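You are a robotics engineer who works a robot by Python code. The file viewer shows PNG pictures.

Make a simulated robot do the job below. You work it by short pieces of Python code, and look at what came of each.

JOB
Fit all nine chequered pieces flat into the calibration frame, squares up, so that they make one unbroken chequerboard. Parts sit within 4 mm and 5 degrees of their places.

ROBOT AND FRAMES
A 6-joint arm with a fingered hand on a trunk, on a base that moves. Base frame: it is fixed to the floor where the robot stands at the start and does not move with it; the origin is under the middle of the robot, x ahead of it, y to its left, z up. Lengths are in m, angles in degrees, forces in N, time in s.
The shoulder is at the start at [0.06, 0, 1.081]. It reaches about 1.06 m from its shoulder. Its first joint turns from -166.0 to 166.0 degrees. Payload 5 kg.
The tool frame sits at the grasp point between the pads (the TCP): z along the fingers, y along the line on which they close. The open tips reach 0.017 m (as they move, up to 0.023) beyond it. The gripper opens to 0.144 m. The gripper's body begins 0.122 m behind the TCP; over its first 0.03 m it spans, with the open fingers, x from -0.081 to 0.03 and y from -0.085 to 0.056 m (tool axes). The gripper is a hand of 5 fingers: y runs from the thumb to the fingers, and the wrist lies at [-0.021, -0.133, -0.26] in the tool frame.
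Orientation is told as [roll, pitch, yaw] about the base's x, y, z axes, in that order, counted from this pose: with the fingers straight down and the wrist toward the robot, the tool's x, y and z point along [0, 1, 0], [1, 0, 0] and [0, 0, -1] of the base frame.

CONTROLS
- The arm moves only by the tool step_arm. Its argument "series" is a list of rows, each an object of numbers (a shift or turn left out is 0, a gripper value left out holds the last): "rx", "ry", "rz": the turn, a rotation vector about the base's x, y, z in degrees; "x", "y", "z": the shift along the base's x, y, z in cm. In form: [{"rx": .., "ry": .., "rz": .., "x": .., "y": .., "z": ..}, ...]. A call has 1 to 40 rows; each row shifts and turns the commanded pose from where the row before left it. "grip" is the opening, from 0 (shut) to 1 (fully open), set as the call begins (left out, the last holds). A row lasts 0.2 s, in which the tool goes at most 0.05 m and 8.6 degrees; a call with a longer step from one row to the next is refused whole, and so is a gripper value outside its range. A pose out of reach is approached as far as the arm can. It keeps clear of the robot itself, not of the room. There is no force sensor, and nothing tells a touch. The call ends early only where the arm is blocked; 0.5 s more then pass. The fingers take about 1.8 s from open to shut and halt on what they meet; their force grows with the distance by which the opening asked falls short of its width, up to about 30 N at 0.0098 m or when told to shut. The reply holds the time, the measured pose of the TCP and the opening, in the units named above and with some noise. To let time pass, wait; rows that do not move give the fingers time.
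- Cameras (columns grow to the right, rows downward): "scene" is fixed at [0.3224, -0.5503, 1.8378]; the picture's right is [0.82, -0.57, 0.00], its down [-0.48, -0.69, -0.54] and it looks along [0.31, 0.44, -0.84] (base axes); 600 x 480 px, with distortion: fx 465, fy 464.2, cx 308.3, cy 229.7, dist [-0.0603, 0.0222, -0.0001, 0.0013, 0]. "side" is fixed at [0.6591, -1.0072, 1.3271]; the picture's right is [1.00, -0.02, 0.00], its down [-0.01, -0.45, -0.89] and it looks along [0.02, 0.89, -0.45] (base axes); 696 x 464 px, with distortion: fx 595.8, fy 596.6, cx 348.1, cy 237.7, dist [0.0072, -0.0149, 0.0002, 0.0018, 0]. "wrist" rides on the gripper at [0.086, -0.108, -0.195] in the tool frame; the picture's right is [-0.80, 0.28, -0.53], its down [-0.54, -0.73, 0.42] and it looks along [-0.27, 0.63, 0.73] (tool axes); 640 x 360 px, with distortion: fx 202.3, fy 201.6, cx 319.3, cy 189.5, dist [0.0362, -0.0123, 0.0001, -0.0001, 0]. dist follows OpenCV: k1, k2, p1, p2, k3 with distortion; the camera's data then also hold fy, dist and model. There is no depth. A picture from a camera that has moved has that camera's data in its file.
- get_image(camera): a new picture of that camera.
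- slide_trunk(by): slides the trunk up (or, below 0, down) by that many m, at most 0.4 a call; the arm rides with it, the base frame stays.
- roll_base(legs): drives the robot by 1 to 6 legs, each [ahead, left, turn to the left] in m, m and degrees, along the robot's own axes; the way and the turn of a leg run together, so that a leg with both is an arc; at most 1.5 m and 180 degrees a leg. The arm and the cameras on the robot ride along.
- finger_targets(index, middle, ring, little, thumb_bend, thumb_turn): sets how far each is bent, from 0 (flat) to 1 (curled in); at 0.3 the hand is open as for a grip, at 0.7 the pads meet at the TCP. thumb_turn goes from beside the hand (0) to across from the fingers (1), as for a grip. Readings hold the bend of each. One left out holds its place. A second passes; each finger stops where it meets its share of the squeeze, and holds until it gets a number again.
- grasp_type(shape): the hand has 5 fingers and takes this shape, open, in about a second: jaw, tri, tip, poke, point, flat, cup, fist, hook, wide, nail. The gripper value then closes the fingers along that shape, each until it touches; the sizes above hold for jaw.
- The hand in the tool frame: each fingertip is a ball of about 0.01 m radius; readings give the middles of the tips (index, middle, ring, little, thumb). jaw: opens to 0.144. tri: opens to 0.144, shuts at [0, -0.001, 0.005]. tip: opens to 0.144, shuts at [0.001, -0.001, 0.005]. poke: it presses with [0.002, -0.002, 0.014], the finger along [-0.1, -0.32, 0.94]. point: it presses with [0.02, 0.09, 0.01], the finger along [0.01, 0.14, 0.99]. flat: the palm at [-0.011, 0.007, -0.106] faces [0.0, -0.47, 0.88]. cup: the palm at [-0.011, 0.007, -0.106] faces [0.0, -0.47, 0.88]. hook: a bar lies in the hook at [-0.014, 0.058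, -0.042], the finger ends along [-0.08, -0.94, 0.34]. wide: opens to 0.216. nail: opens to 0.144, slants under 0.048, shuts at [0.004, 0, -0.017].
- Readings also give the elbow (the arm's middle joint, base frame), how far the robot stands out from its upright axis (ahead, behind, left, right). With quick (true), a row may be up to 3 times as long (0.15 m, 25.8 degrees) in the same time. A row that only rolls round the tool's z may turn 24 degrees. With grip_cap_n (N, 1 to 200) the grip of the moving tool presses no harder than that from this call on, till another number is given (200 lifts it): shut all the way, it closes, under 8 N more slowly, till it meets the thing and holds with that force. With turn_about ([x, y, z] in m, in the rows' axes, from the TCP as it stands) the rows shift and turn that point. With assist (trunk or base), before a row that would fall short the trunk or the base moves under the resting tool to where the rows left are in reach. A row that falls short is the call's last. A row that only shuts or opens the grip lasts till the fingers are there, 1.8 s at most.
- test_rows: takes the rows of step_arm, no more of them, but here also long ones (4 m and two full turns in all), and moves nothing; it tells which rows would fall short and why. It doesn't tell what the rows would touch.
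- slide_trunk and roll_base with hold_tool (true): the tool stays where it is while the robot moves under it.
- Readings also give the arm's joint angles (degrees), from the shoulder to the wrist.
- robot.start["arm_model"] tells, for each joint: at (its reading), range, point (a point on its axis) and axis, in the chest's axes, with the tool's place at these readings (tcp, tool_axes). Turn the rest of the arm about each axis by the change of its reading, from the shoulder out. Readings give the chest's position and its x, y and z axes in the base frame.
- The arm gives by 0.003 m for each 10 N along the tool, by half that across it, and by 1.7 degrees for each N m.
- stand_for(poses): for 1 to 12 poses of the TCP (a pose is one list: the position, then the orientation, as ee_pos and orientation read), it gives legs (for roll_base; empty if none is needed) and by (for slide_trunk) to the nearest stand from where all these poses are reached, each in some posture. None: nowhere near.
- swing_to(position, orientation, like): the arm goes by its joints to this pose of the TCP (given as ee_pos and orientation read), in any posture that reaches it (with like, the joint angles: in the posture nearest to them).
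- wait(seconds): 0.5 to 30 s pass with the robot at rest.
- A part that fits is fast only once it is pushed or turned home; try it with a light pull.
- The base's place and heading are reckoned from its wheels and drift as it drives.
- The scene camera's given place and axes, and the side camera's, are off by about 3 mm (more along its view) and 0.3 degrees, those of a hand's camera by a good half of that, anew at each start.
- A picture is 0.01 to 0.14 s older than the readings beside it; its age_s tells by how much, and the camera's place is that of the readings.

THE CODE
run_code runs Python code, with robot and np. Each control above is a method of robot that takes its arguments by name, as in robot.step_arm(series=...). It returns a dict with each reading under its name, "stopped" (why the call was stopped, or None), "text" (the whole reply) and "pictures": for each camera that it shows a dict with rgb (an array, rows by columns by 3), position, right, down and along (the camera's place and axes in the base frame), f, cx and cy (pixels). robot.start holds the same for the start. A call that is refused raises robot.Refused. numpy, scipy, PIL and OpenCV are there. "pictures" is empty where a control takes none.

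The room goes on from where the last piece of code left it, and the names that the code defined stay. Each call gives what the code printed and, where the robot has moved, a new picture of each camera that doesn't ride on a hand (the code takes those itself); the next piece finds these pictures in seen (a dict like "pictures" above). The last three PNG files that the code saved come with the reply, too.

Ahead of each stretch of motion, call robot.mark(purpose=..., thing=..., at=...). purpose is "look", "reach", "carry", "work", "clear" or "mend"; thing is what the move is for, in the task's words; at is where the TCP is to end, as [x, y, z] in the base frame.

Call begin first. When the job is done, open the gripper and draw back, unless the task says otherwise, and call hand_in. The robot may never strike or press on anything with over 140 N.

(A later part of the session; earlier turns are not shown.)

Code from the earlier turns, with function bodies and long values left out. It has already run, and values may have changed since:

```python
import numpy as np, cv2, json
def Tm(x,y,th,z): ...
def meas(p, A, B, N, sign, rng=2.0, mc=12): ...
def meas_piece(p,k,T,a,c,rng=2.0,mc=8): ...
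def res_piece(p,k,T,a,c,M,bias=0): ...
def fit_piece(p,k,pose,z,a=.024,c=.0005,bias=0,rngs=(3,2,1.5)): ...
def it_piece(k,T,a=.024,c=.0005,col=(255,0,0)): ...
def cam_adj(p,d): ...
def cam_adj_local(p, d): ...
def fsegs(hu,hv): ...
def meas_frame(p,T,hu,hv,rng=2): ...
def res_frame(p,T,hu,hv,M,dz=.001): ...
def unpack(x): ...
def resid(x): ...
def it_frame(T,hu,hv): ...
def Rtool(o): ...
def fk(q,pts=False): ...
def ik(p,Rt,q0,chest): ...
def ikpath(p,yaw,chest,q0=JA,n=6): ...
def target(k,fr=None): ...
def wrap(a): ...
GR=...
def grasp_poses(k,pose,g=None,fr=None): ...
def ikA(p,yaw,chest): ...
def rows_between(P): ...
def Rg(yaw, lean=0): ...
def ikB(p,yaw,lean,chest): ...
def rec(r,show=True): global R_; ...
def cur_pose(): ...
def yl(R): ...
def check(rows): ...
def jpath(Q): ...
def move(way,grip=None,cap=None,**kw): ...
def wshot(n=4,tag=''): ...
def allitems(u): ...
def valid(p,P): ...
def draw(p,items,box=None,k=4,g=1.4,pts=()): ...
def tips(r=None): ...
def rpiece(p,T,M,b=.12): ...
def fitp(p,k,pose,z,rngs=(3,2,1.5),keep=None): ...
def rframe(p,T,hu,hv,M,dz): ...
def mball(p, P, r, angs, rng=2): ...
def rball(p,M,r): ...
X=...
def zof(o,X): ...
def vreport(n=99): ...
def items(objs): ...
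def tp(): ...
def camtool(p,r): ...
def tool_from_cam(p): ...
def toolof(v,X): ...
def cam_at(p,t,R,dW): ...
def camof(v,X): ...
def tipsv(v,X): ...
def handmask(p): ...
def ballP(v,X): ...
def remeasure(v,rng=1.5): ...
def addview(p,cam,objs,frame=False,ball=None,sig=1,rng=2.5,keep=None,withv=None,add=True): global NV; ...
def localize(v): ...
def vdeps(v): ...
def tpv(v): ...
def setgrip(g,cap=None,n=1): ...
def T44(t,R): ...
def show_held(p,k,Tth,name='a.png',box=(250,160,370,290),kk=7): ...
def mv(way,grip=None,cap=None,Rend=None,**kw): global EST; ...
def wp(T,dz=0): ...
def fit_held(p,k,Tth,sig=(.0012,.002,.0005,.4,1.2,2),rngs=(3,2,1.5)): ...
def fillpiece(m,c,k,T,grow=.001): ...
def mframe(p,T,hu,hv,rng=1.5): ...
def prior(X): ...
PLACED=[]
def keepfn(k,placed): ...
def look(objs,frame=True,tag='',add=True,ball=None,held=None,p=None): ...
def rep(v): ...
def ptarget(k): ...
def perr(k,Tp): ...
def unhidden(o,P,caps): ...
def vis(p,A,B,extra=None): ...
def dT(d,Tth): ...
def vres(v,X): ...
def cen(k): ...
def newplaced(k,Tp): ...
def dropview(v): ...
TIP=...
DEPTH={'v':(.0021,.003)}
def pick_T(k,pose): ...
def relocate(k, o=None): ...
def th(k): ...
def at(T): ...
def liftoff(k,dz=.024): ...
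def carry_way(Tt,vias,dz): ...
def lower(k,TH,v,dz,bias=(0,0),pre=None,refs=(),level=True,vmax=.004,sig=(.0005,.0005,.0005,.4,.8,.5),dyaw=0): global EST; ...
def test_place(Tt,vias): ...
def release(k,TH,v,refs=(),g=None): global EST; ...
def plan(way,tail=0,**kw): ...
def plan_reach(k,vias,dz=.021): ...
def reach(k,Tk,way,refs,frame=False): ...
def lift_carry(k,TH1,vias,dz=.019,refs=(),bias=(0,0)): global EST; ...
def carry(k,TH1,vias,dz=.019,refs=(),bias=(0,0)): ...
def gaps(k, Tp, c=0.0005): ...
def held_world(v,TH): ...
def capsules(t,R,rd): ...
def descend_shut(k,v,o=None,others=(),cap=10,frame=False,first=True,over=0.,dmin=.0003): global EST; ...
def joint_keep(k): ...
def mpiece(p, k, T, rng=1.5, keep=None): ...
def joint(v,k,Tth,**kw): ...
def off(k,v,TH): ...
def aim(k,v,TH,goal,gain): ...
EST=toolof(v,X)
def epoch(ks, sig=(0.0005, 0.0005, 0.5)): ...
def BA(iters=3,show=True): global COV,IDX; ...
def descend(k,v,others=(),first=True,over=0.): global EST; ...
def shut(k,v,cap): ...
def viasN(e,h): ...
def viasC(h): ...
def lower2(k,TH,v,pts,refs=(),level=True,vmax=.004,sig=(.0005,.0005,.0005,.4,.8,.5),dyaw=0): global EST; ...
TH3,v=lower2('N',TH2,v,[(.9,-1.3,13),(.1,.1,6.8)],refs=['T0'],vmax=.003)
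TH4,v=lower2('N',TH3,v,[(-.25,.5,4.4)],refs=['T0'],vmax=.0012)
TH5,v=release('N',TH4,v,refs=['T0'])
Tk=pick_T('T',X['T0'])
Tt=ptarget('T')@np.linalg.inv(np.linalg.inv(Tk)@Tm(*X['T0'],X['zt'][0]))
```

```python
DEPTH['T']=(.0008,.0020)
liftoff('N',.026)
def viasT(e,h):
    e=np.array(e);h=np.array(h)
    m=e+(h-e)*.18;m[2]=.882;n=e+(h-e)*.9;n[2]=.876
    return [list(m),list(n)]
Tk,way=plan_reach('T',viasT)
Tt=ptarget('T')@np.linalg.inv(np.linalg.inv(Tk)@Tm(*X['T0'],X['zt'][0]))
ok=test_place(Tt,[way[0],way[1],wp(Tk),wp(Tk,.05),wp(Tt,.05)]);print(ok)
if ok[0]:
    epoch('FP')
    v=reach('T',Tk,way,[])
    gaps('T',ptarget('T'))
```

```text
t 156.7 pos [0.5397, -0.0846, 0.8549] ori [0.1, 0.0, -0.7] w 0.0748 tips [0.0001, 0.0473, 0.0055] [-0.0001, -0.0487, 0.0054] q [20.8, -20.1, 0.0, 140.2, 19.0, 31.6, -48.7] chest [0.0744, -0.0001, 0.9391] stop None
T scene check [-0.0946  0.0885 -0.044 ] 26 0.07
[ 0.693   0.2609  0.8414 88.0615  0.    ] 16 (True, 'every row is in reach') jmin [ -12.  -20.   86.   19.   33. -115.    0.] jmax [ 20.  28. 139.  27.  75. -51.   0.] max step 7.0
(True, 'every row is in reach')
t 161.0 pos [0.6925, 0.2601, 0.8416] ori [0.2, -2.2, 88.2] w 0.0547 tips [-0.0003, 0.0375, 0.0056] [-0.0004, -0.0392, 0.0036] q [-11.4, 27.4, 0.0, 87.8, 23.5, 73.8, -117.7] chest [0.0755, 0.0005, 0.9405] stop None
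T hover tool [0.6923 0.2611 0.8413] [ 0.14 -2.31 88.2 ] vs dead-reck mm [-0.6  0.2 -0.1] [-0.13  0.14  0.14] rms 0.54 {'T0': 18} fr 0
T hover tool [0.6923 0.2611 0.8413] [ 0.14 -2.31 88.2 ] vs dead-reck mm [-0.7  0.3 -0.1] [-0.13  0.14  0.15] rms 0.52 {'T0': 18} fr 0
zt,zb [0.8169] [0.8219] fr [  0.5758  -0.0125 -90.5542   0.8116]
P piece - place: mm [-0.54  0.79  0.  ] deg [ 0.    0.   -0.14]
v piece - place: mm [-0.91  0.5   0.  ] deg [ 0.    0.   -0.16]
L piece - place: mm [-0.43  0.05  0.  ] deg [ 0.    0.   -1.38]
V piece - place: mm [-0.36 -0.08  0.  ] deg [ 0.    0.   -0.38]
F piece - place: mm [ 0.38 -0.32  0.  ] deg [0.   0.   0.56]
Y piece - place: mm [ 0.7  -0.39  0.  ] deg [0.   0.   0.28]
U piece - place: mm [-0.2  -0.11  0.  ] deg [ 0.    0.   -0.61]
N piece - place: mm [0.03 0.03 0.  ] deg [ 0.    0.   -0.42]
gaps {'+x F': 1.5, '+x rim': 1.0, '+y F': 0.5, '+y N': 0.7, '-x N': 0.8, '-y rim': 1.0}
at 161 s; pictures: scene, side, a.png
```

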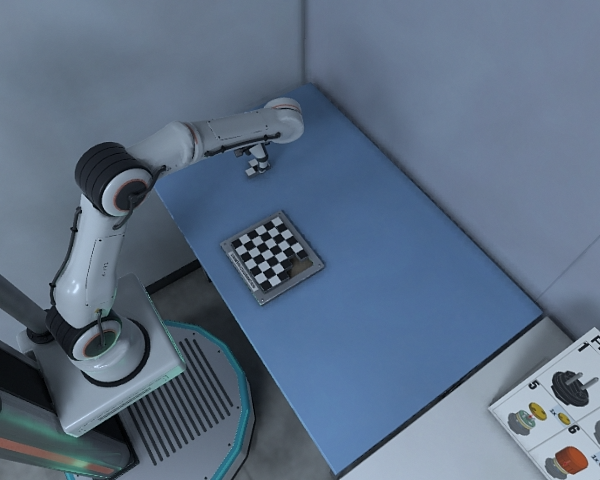

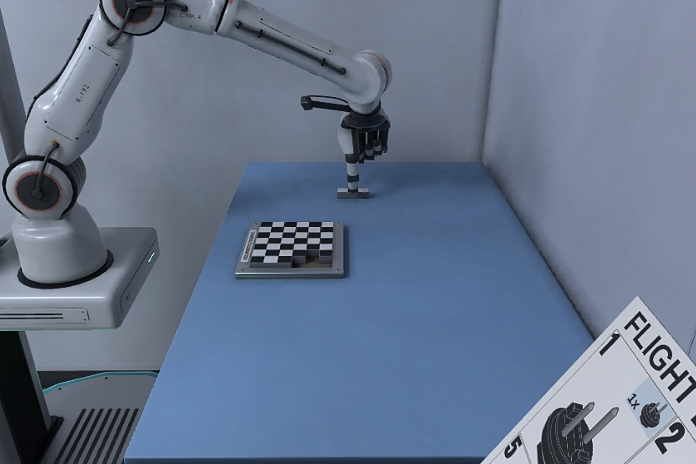

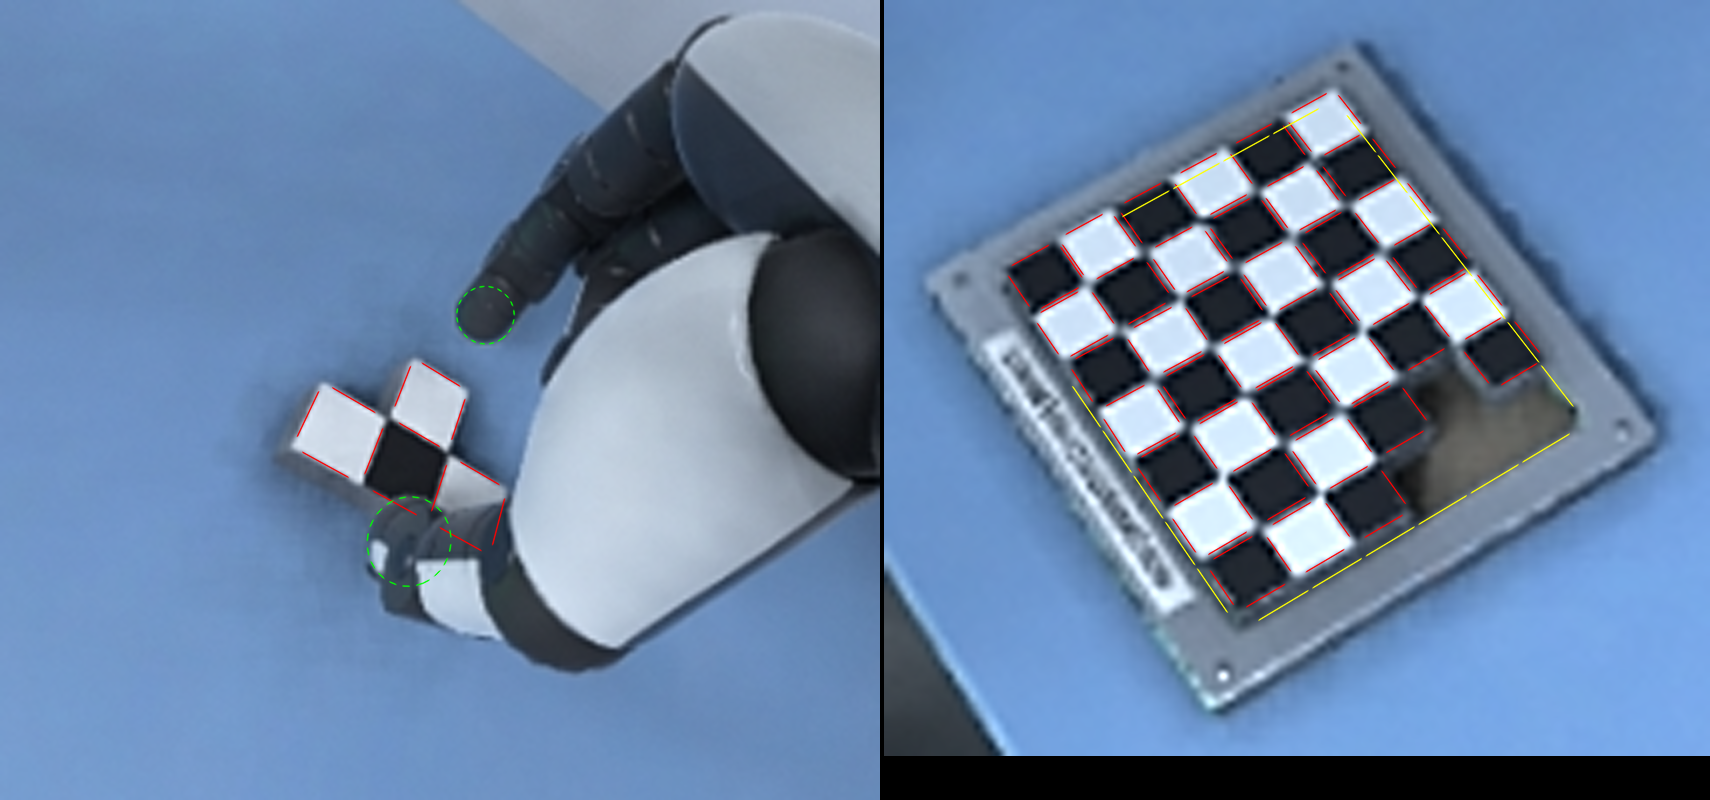

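```python
v,dep=descend('T',v)
if dep.min()>.0002 and dep[0]<.0016:
    TH1=shut('T',v,9)
```

```text
t 162.3 pos [0.6942, 0.2592, 0.8202] ori [0.2, -2.2, 88.2] w 0.0547 tips [-0.0003, 0.0375, 0.0056] [-0.0004, -0.0392, 0.0036] q [-11.3, 28.8, 0.0, 88.8, 25.0, 71.8, -118.9] chest [0.0756, 0.0005, 0.9405] stop None
T down tool [0.6933 0.2607 0.8205] [ 0.16 -2.24 88.13] vs dead-reck mm [ 0.4 -0.2 -0.1] [-0.2   0.17  0.05] rms 0.65 {'T0': 18} fr 0
shut tip centres under the top, mm [1.  1.9] tool-Tk mm [ 0.4 -0.2 -0.1]
t 163.8 pos [0.6942, 0.2592, 0.8205] ori [0.2, -2.2, 88.2] w 0.0455 tips [-0.0002, 0.0301, 0.0044] [0.0001, -0.0324, 0.0048] q [-11.3, 28.8, 0.0, 88.8, 25.0, 71.8, -118.9] chest [0.0756, 0.0005, 0.9405] stop None
held T shift mm [-0.07 -0.56 -0.17] turn [ 0.11  0.2  -0.11] +- [0.2  0.28 0.45] [0.35 0.52 0.26] n 15 rms 0.56
at 164 s; pictures: scene, side, b.png
```

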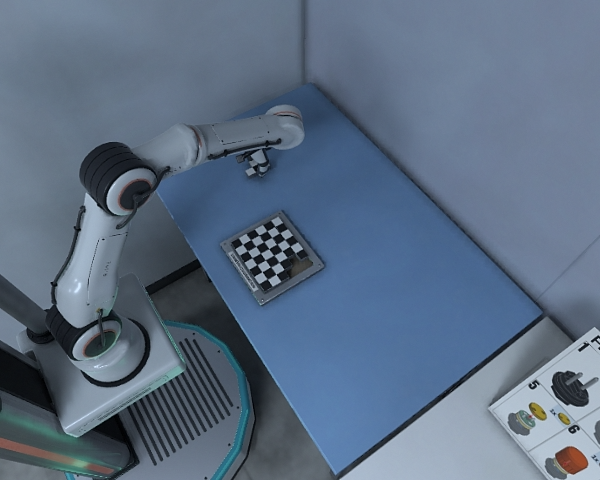

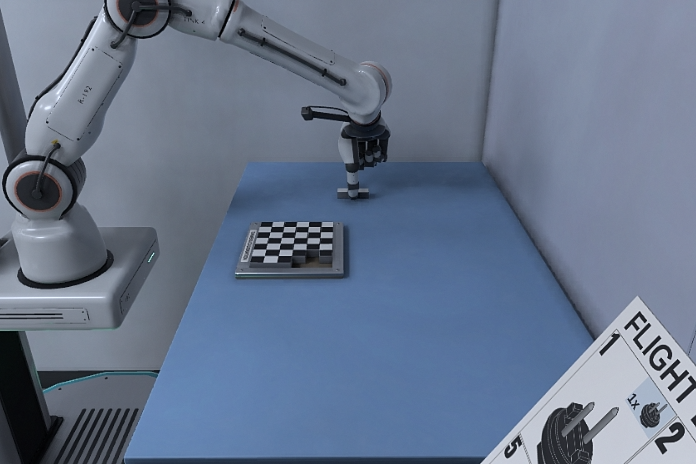

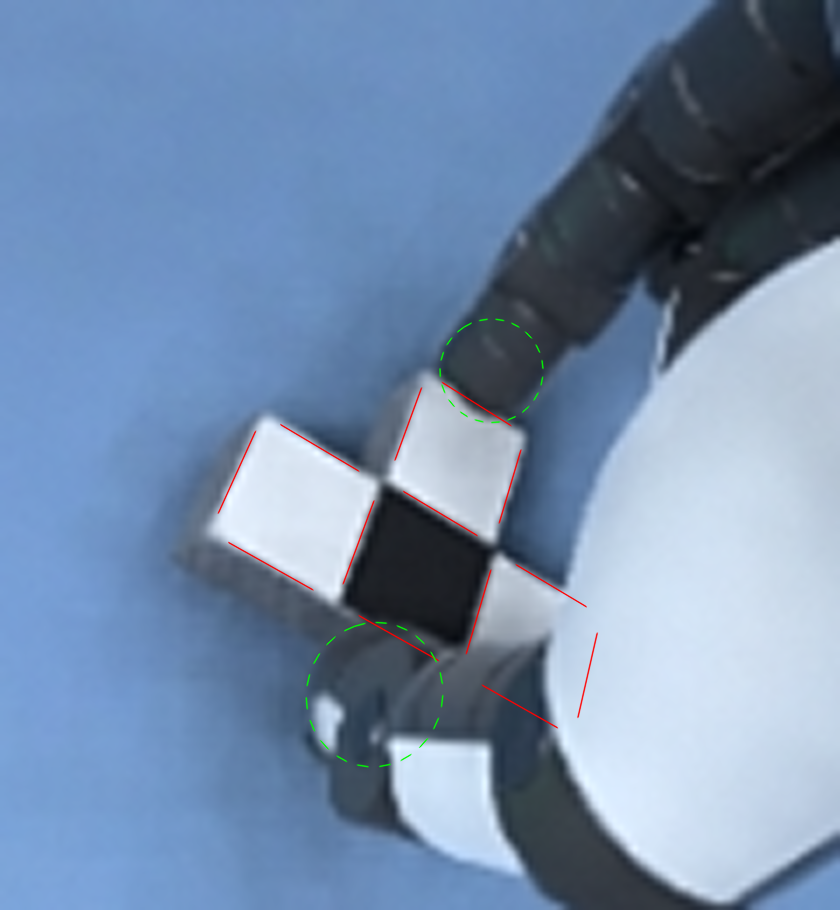

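```python
def viasC(h):
    e=np.array(wp(T44(*EST)));h=np.array(h)
    m=e+(h-e)*.15;m[2]=.866;n=e+(h-e)*.88;n[2]=.870
    return [list(m),list(n)]
TH2,v=lift_carry('T',TH1,viasC,dz=.0185,refs=[],bias=(.0003,-.001))
if TH2 is not None:
    print(off('T',v,TH2)*1000);gaps('T',held_world(v,TH2));print(tipsv(v,X))
```

```text
t 164.9 pos [0.6928, 0.2598, 0.8424] ori [0.1, -2.2, 88.2] w 0.0455 tips [-0.0002, 0.0301, 0.0044] [0.0001, -0.0324, 0.0048] q [-11.4, 27.5, 0.0, 87.6, 23.4, 73.9, -117.6] chest [0.0756, 0.0005, 0.9405] stop None
held T shift mm [-0.07 -0.14 -0.11] turn [0.01 0.38 0.2 ] +- [0.29 0.39 0.66] [0.45 0.6  0.25] n 15 rms 0.21
t 168.5 pos [0.6119, -0.0733, 0.8445] ori [0.2, -2.6, 89.3] w 0.0451 tips [-0.0002, 0.0301, 0.0044] [0.0004, -0.0313, 0.0043] q [23.7, 20.7, 0.0, 97.4, 6.3, 98.2, -154.9] chest [0.0755, 0.0001, 0.9406] stop None
T over tool [ 0.6116 -0.0733  0.8449] [ 0.03 -2.51 89.24] vs dead-reck mm [-0.2 -0.2  1.1] [ 0.16  0.07 -0.15] rms 0.61 {'Pf': 14, 'vf': 8, 'Lf': 10, 'Vf': 8, 'Uf': 14, 'Nf': 15, '#': 4} fr 0
in hand [-0.5   0.07  0.2 ] [ 0.11  0.   -0.12] edges {'S': 0, 'D': (11, np.float64(0.13))} wrist 15 sd [0.13 0.23 0.24 0.32 0.36 0.26]
T over tool [ 0.6116 -0.0732  0.8446] [ 0.04 -2.58 89.23] vs dead-reck mm [-0.2 -0.   0.8] [ 0.23  0.07 -0.16] rms 0.62 {'Pf': 14, 'vf': 8, 'Lf': 10, 'Vf': 8, 'Uf': 14, 'Nf': 15, '#': 4} fr 0
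T piece - place: mm [ 0.58 -0.96 19.07] deg [ 0.12  0.07 -0.04]
[ 0.5825 -0.9557 19.0733]
gaps {'+x F': 0.9, '+x rim': 0.4, '+y F': 1.4, '+y N': 1.6, '-x N': 1.4, '-y rim': 0.1}
[array([ 0.6122, -0.0429,  0.8416]), array([ 0.6108, -0.1043,  0.8389])]
at 169 s; pictures: scene, side, a.png
```

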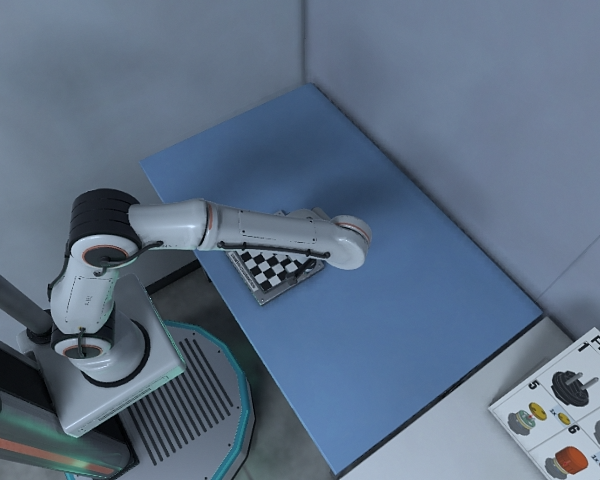

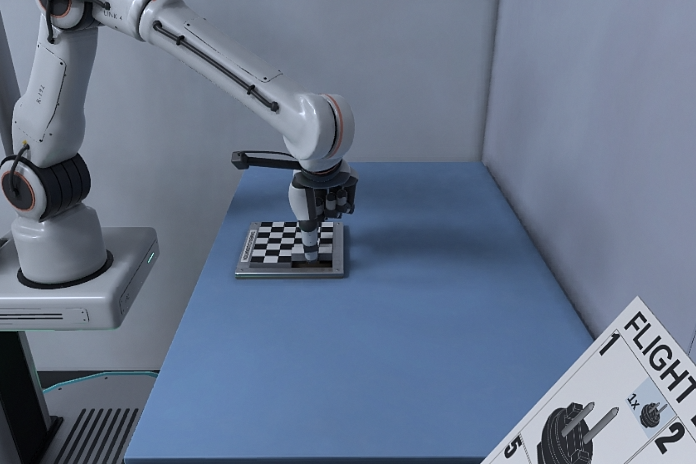

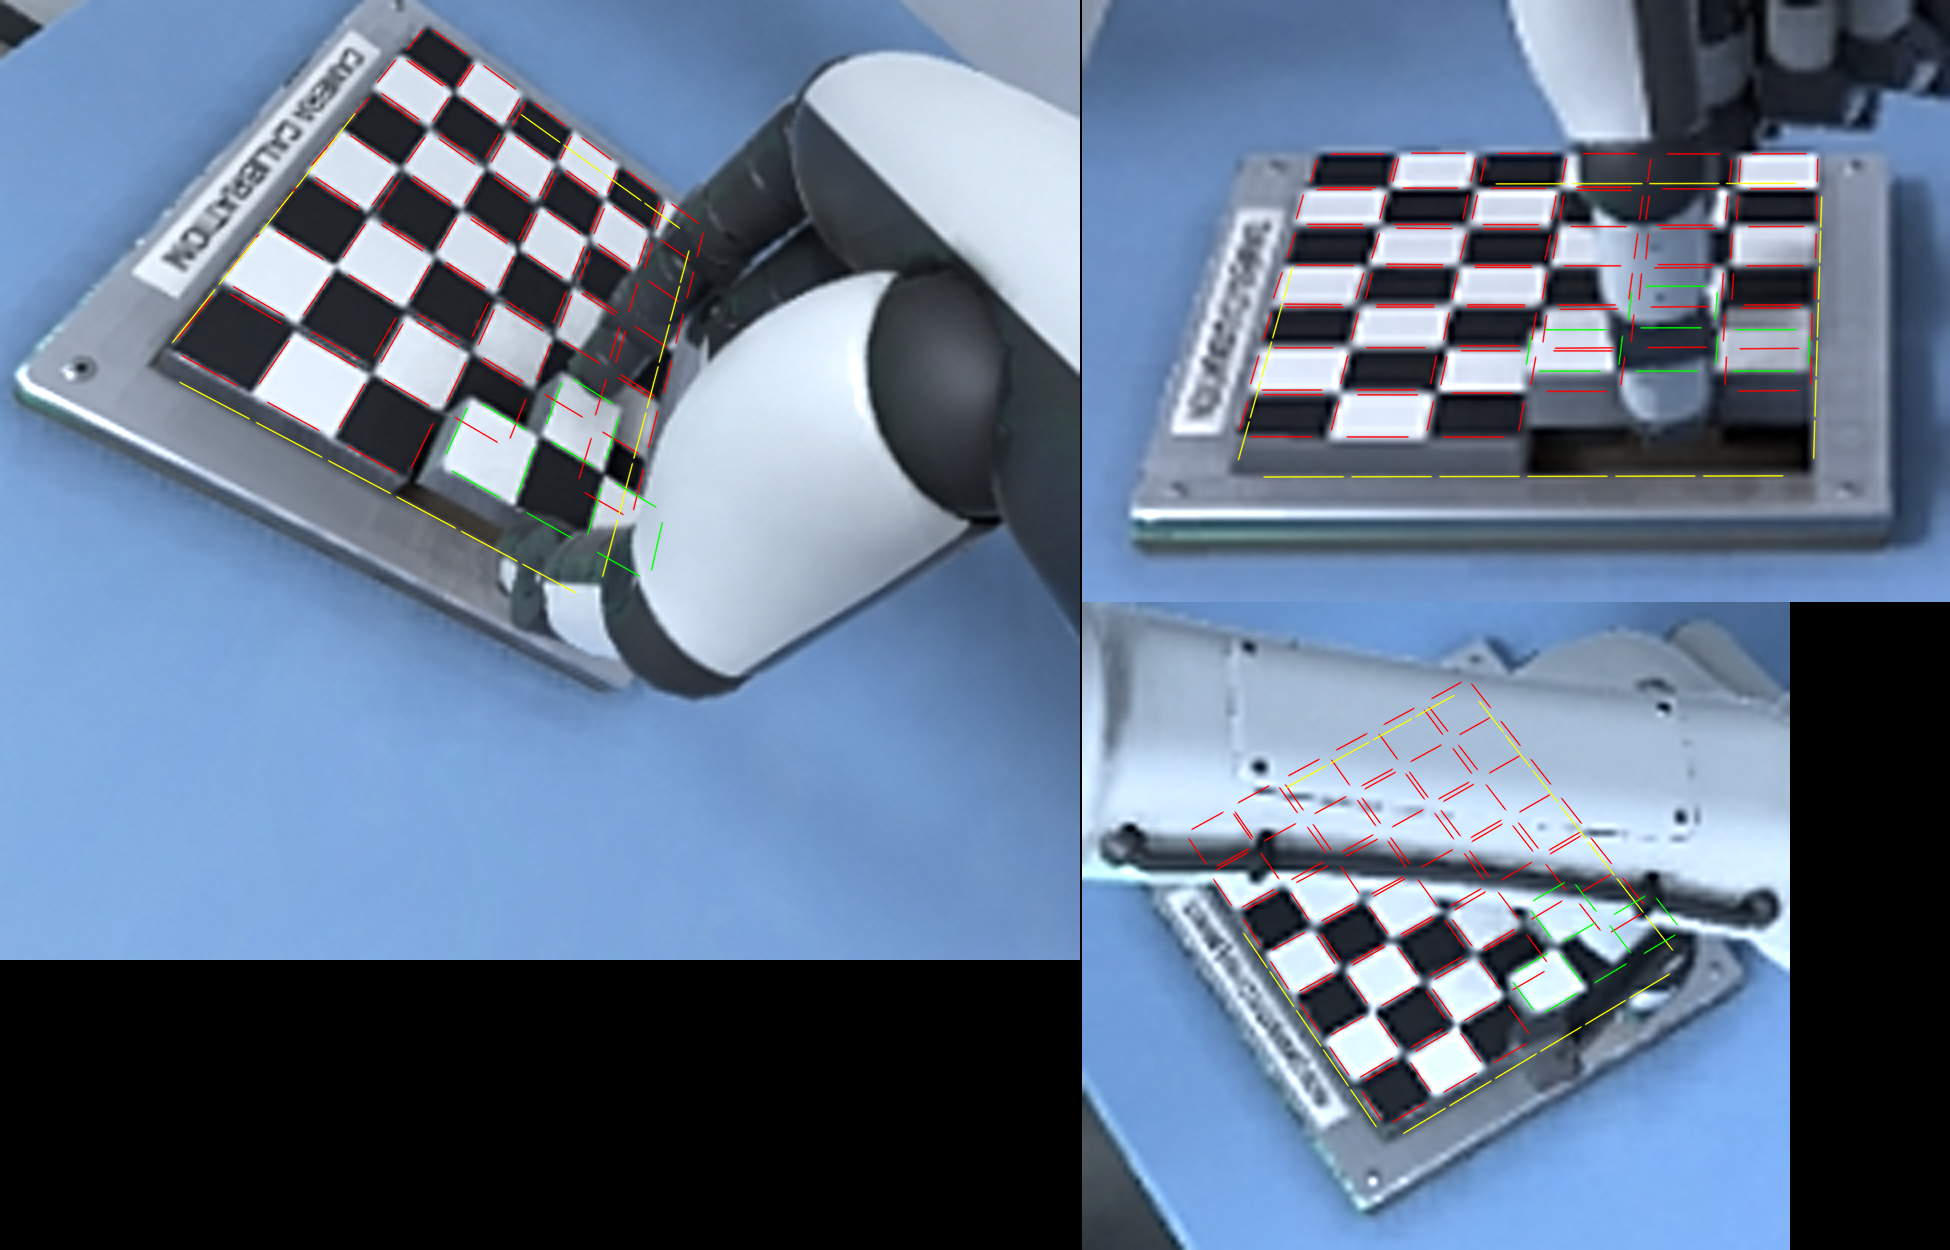

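```python
TH3,v=lower2('T',TH2,v,[(.38,-.95,16),(.35,-.85,13.0)],vmax=.002)
```

```text
t 169.8 pos [0.612, -0.0728, 0.8382] ori [-0.3, -2.3, 89.4] w 0.0451 tips [-0.0002, 0.0301, 0.0044] [0.0004, -0.0313, 0.0043] q [23.6, 20.9, 0.0, 98.1, 7.0, 96.7, -154.9] chest [0.0755, 0.0001, 0.9406] stop None
T low tool [ 0.6114 -0.0725  0.8383] [-0.33 -2.19 89.25] vs dead-reck mm [ 0.   0.6 -0.2] [-0.31 -0.32 -0.03] rms 0.51 {'Pf': 14, 'vf': 8, 'Lf': 10, 'Vf': 8, 'Uf': 12, 'Nf': 15, '#': 3} fr 0
in hand [-0.19  0.22  0.39] [ 0.02 -0.58  0.02] edges {'S': 0, 'D': (11, np.float64(0.22))} wrist 15 sd [0.14 0.23 0.24 0.32 0.35 0.24]
T low tool [ 0.6114 -0.0723  0.8379] [-0.32 -2.29 89.24] vs dead-reck mm [ 0.   0.7 -0.6] [-0.21 -0.3  -0.04] rms 0.53 {'Pf': 14, 'vf': 8, 'Lf': 10, 'Vf': 8, 'Uf': 12, 'Nf': 15, '#': 3} fr 0
T piece - place: mm [ 0.55  0.11 12.05] deg [-0.2  -0.86 -0.08]
gaps {'+x F': 0.7, '+x rim': 0.2, '+y F': 0.5, '+y N': 0.6, '-x N': 1.6, '-y rim': 1.0}
tips [array([ 0.612 , -0.0421,  0.8347]), array([ 0.6106, -0.1034,  0.8324])]
at 170 s; pictures: scene, side, a.png
```

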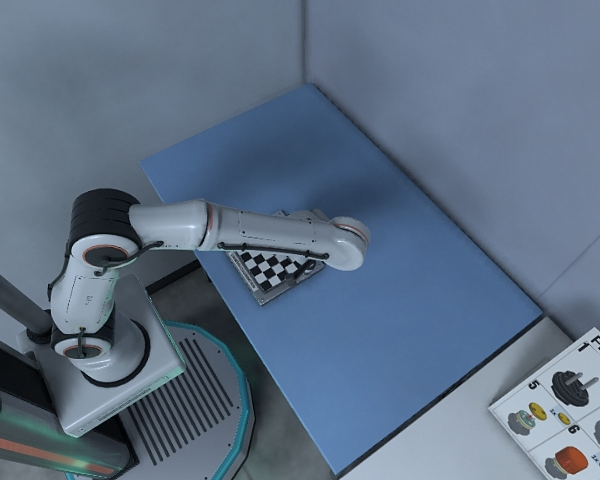

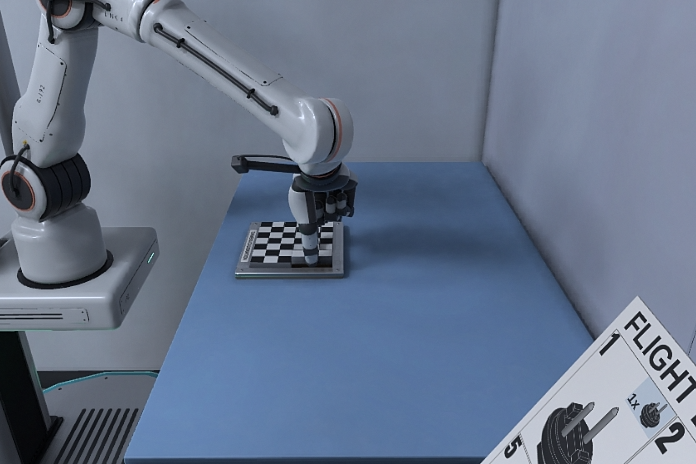

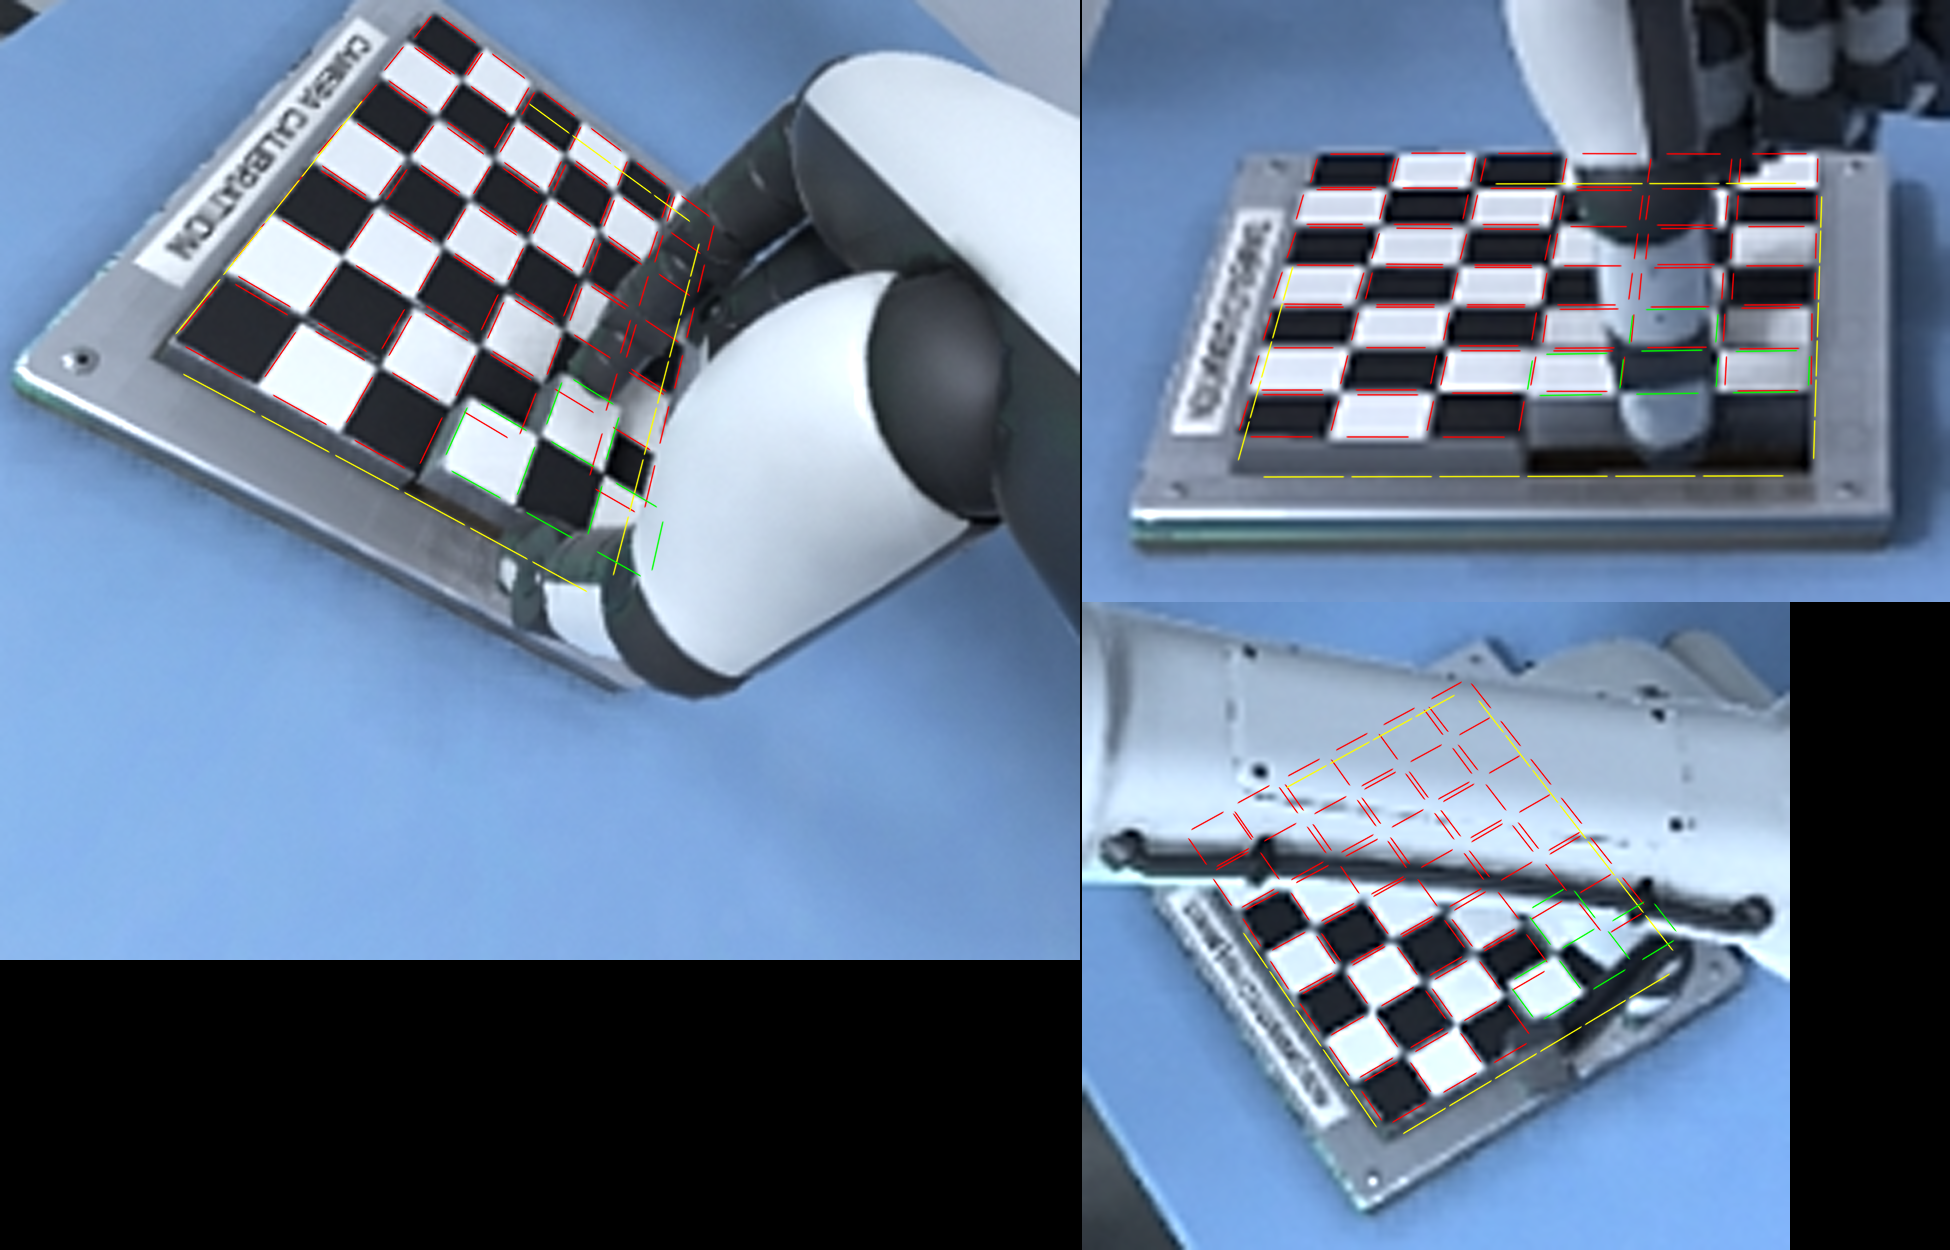

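```python
TH4,v=lower2('T',TH3,v,[(-.2,.35,11.9)],vmax=.001,level=False)
```

```text
t 170.4 pos [0.6103, -0.072, 0.837] ori [-0.3, -2.3, 89.4] w 0.0451 tips [-0.0002, 0.0301, 0.0044] [0.0004, -0.0313, 0.0043] q [23.7, 20.6, 0.0, 98.5, 7.0, 96.6, -155.0] chest [0.0754, 0.0001, 0.9406] stop None
T low tool [ 0.6106 -0.0726  0.8381] [-0.32 -2.21 89.25] vs dead-reck mm [-0.  -0.5  0.3] [-0.08 -0.   -0.06] rms 0.62 {'Pf': 14, 'vf': 8, 'Lf': 10, 'Vf': 8, 'Uf': 12, 'Nf': 15, '#': 4} fr 0
in hand [-0.11  0.16  0.24] [ 0.12 -0.34  0.02] edges {'S': 0, 'D': (11, np.float64(0.22))} wrist 15 sd [0.14 0.23 0.23 0.33 0.34 0.25]
T low tool [ 0.6106 -0.0725  0.8378] [-0.33 -2.27 89.24] vs dead-reck mm [-0.  -0.4  0.1] [-0.02 -0.01 -0.07] rms 0.63 {'Pf': 14, 'vf': 8, 'Lf': 10, 'Vf': 8, 'Uf': 12, 'Nf': 15, '#': 4} fr 0
T piece - place: mm [-0.12  0.09 11.75] deg [-0.35 -1.2  -0.11]
gaps {'+x F': 1.2, '+x rim': 0.8, '+y F': 0.5, '+y N': 0.7, '-x N': 1.0, '-y rim': 0.9}
tips [array([ 0.6113, -0.0423,  0.8346]), array([ 0.6098, -0.1036,  0.8323])]
at 170 s; pictures: scene, side, a.png
```

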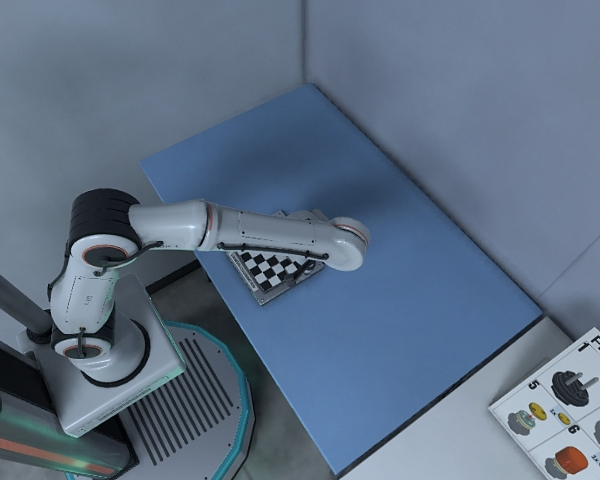

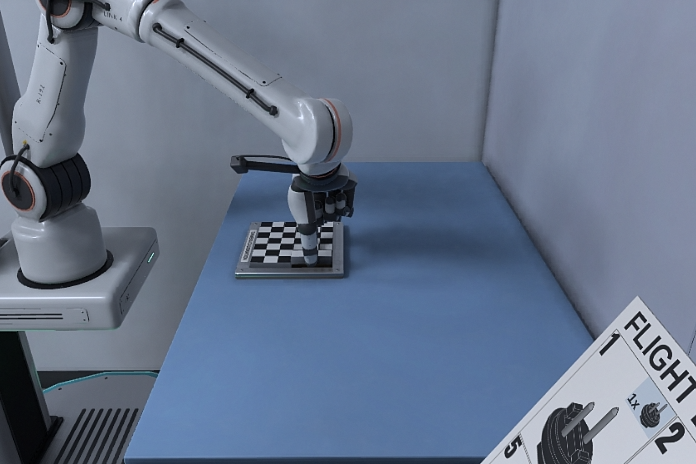

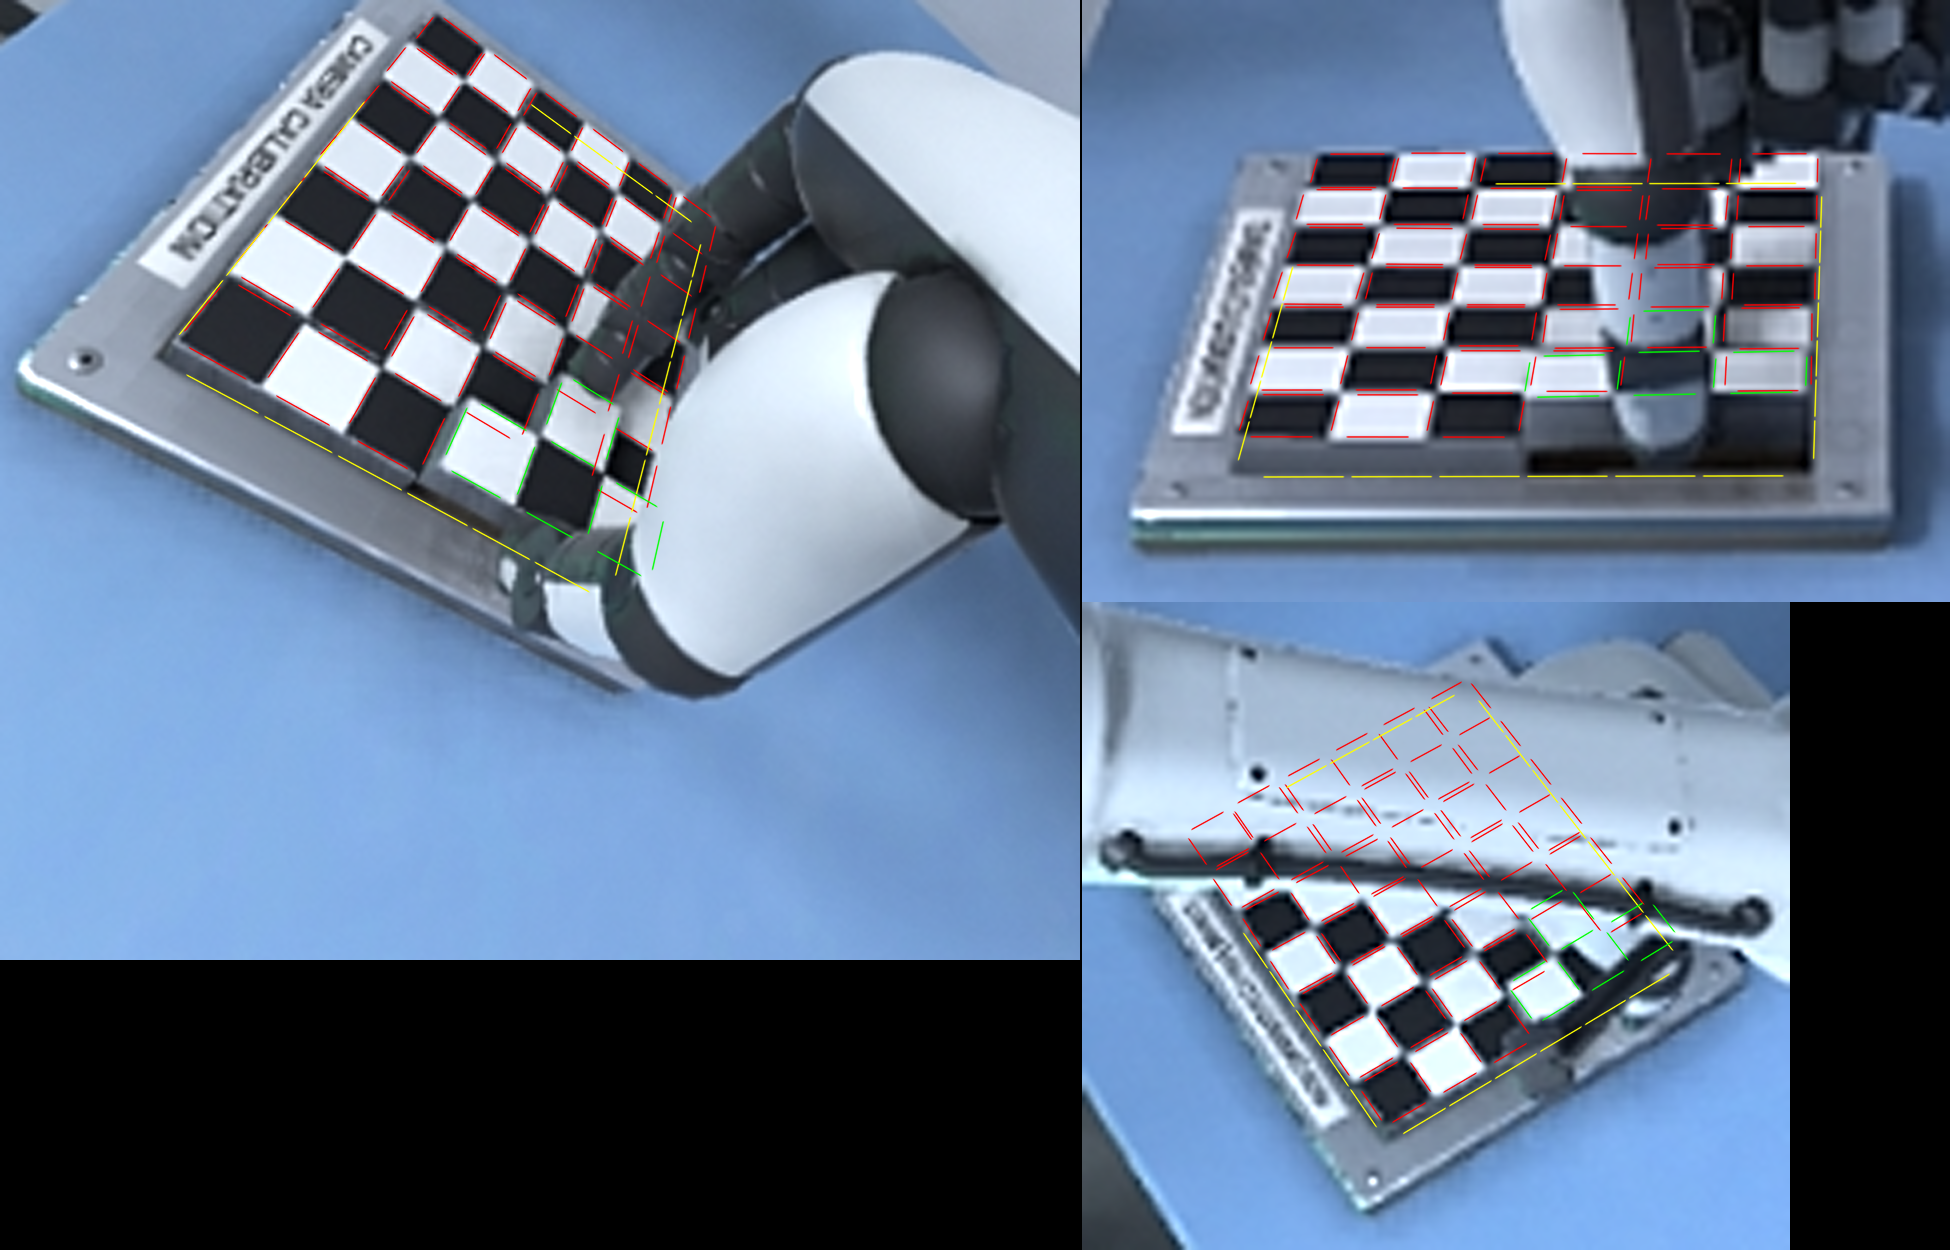

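```python
TH5,v=release('T',TH4,v)
gaps('T',held_world(v,TH5));print(tipsv(v,X))
```

```text
t 171.7 pos [0.6104, -0.072, 0.8371] ori [-0.3, -2.3, 89.4] w 0.0534 tips [-0.0003, 0.0364, 0.005] [-0.0008, -0.0372, 0.004] q [23.7, 20.6, 0.0, 98.5, 7.0, 96.7, -155.0] chest [0.0754, 0.0001, 0.9406] stop None
T open tool [ 0.6103 -0.0725  0.8382] [-0.29 -2.24 89.23] vs dead-reck mm [-0.4 -0.   0.3] [-0.03  0.04 -0.01] rms 0.54 {'Pf': 14, 'vf': 8, 'Lf': 10, 'Vf': 8, 'Uf': 12, 'Nf': 15, '#': 4} fr 0
in hand [ 0.77  0.33 -0.67] [-0.81  0.19 -0.82] edges {'S': 0, 'D': (11, np.float64(0.11))} wrist 18 sd [0.14 0.22 0.23 0.38 0.37 0.27]
T open tool [ 0.6103 -0.0725  0.838 ] [-0.26 -2.27 89.24] vs dead-reck mm [-0.3  0.1  0.2] [ 0.01  0.07 -0.  ] rms 0.54 {'Pf': 14, 'vf': 8, 'Lf': 10, 'Vf': 8, 'Uf': 12, 'Nf': 15, '#': 4} fr 0
T piece - place: mm [-0.69  0.57  0.41] deg [0.84 0.17 0.83]
gaps {'+x F': 2.6, '+x rim': 1.5, '+y F': -0.3, '+y N': 0.1, '-x N': -0.4, '-y rim': 1.3}
[array([ 0.6111, -0.0359,  0.8344]), array([ 0.6106, -0.1095,  0.8325])]
at 172 s; pictures: scene, side, a.png
```

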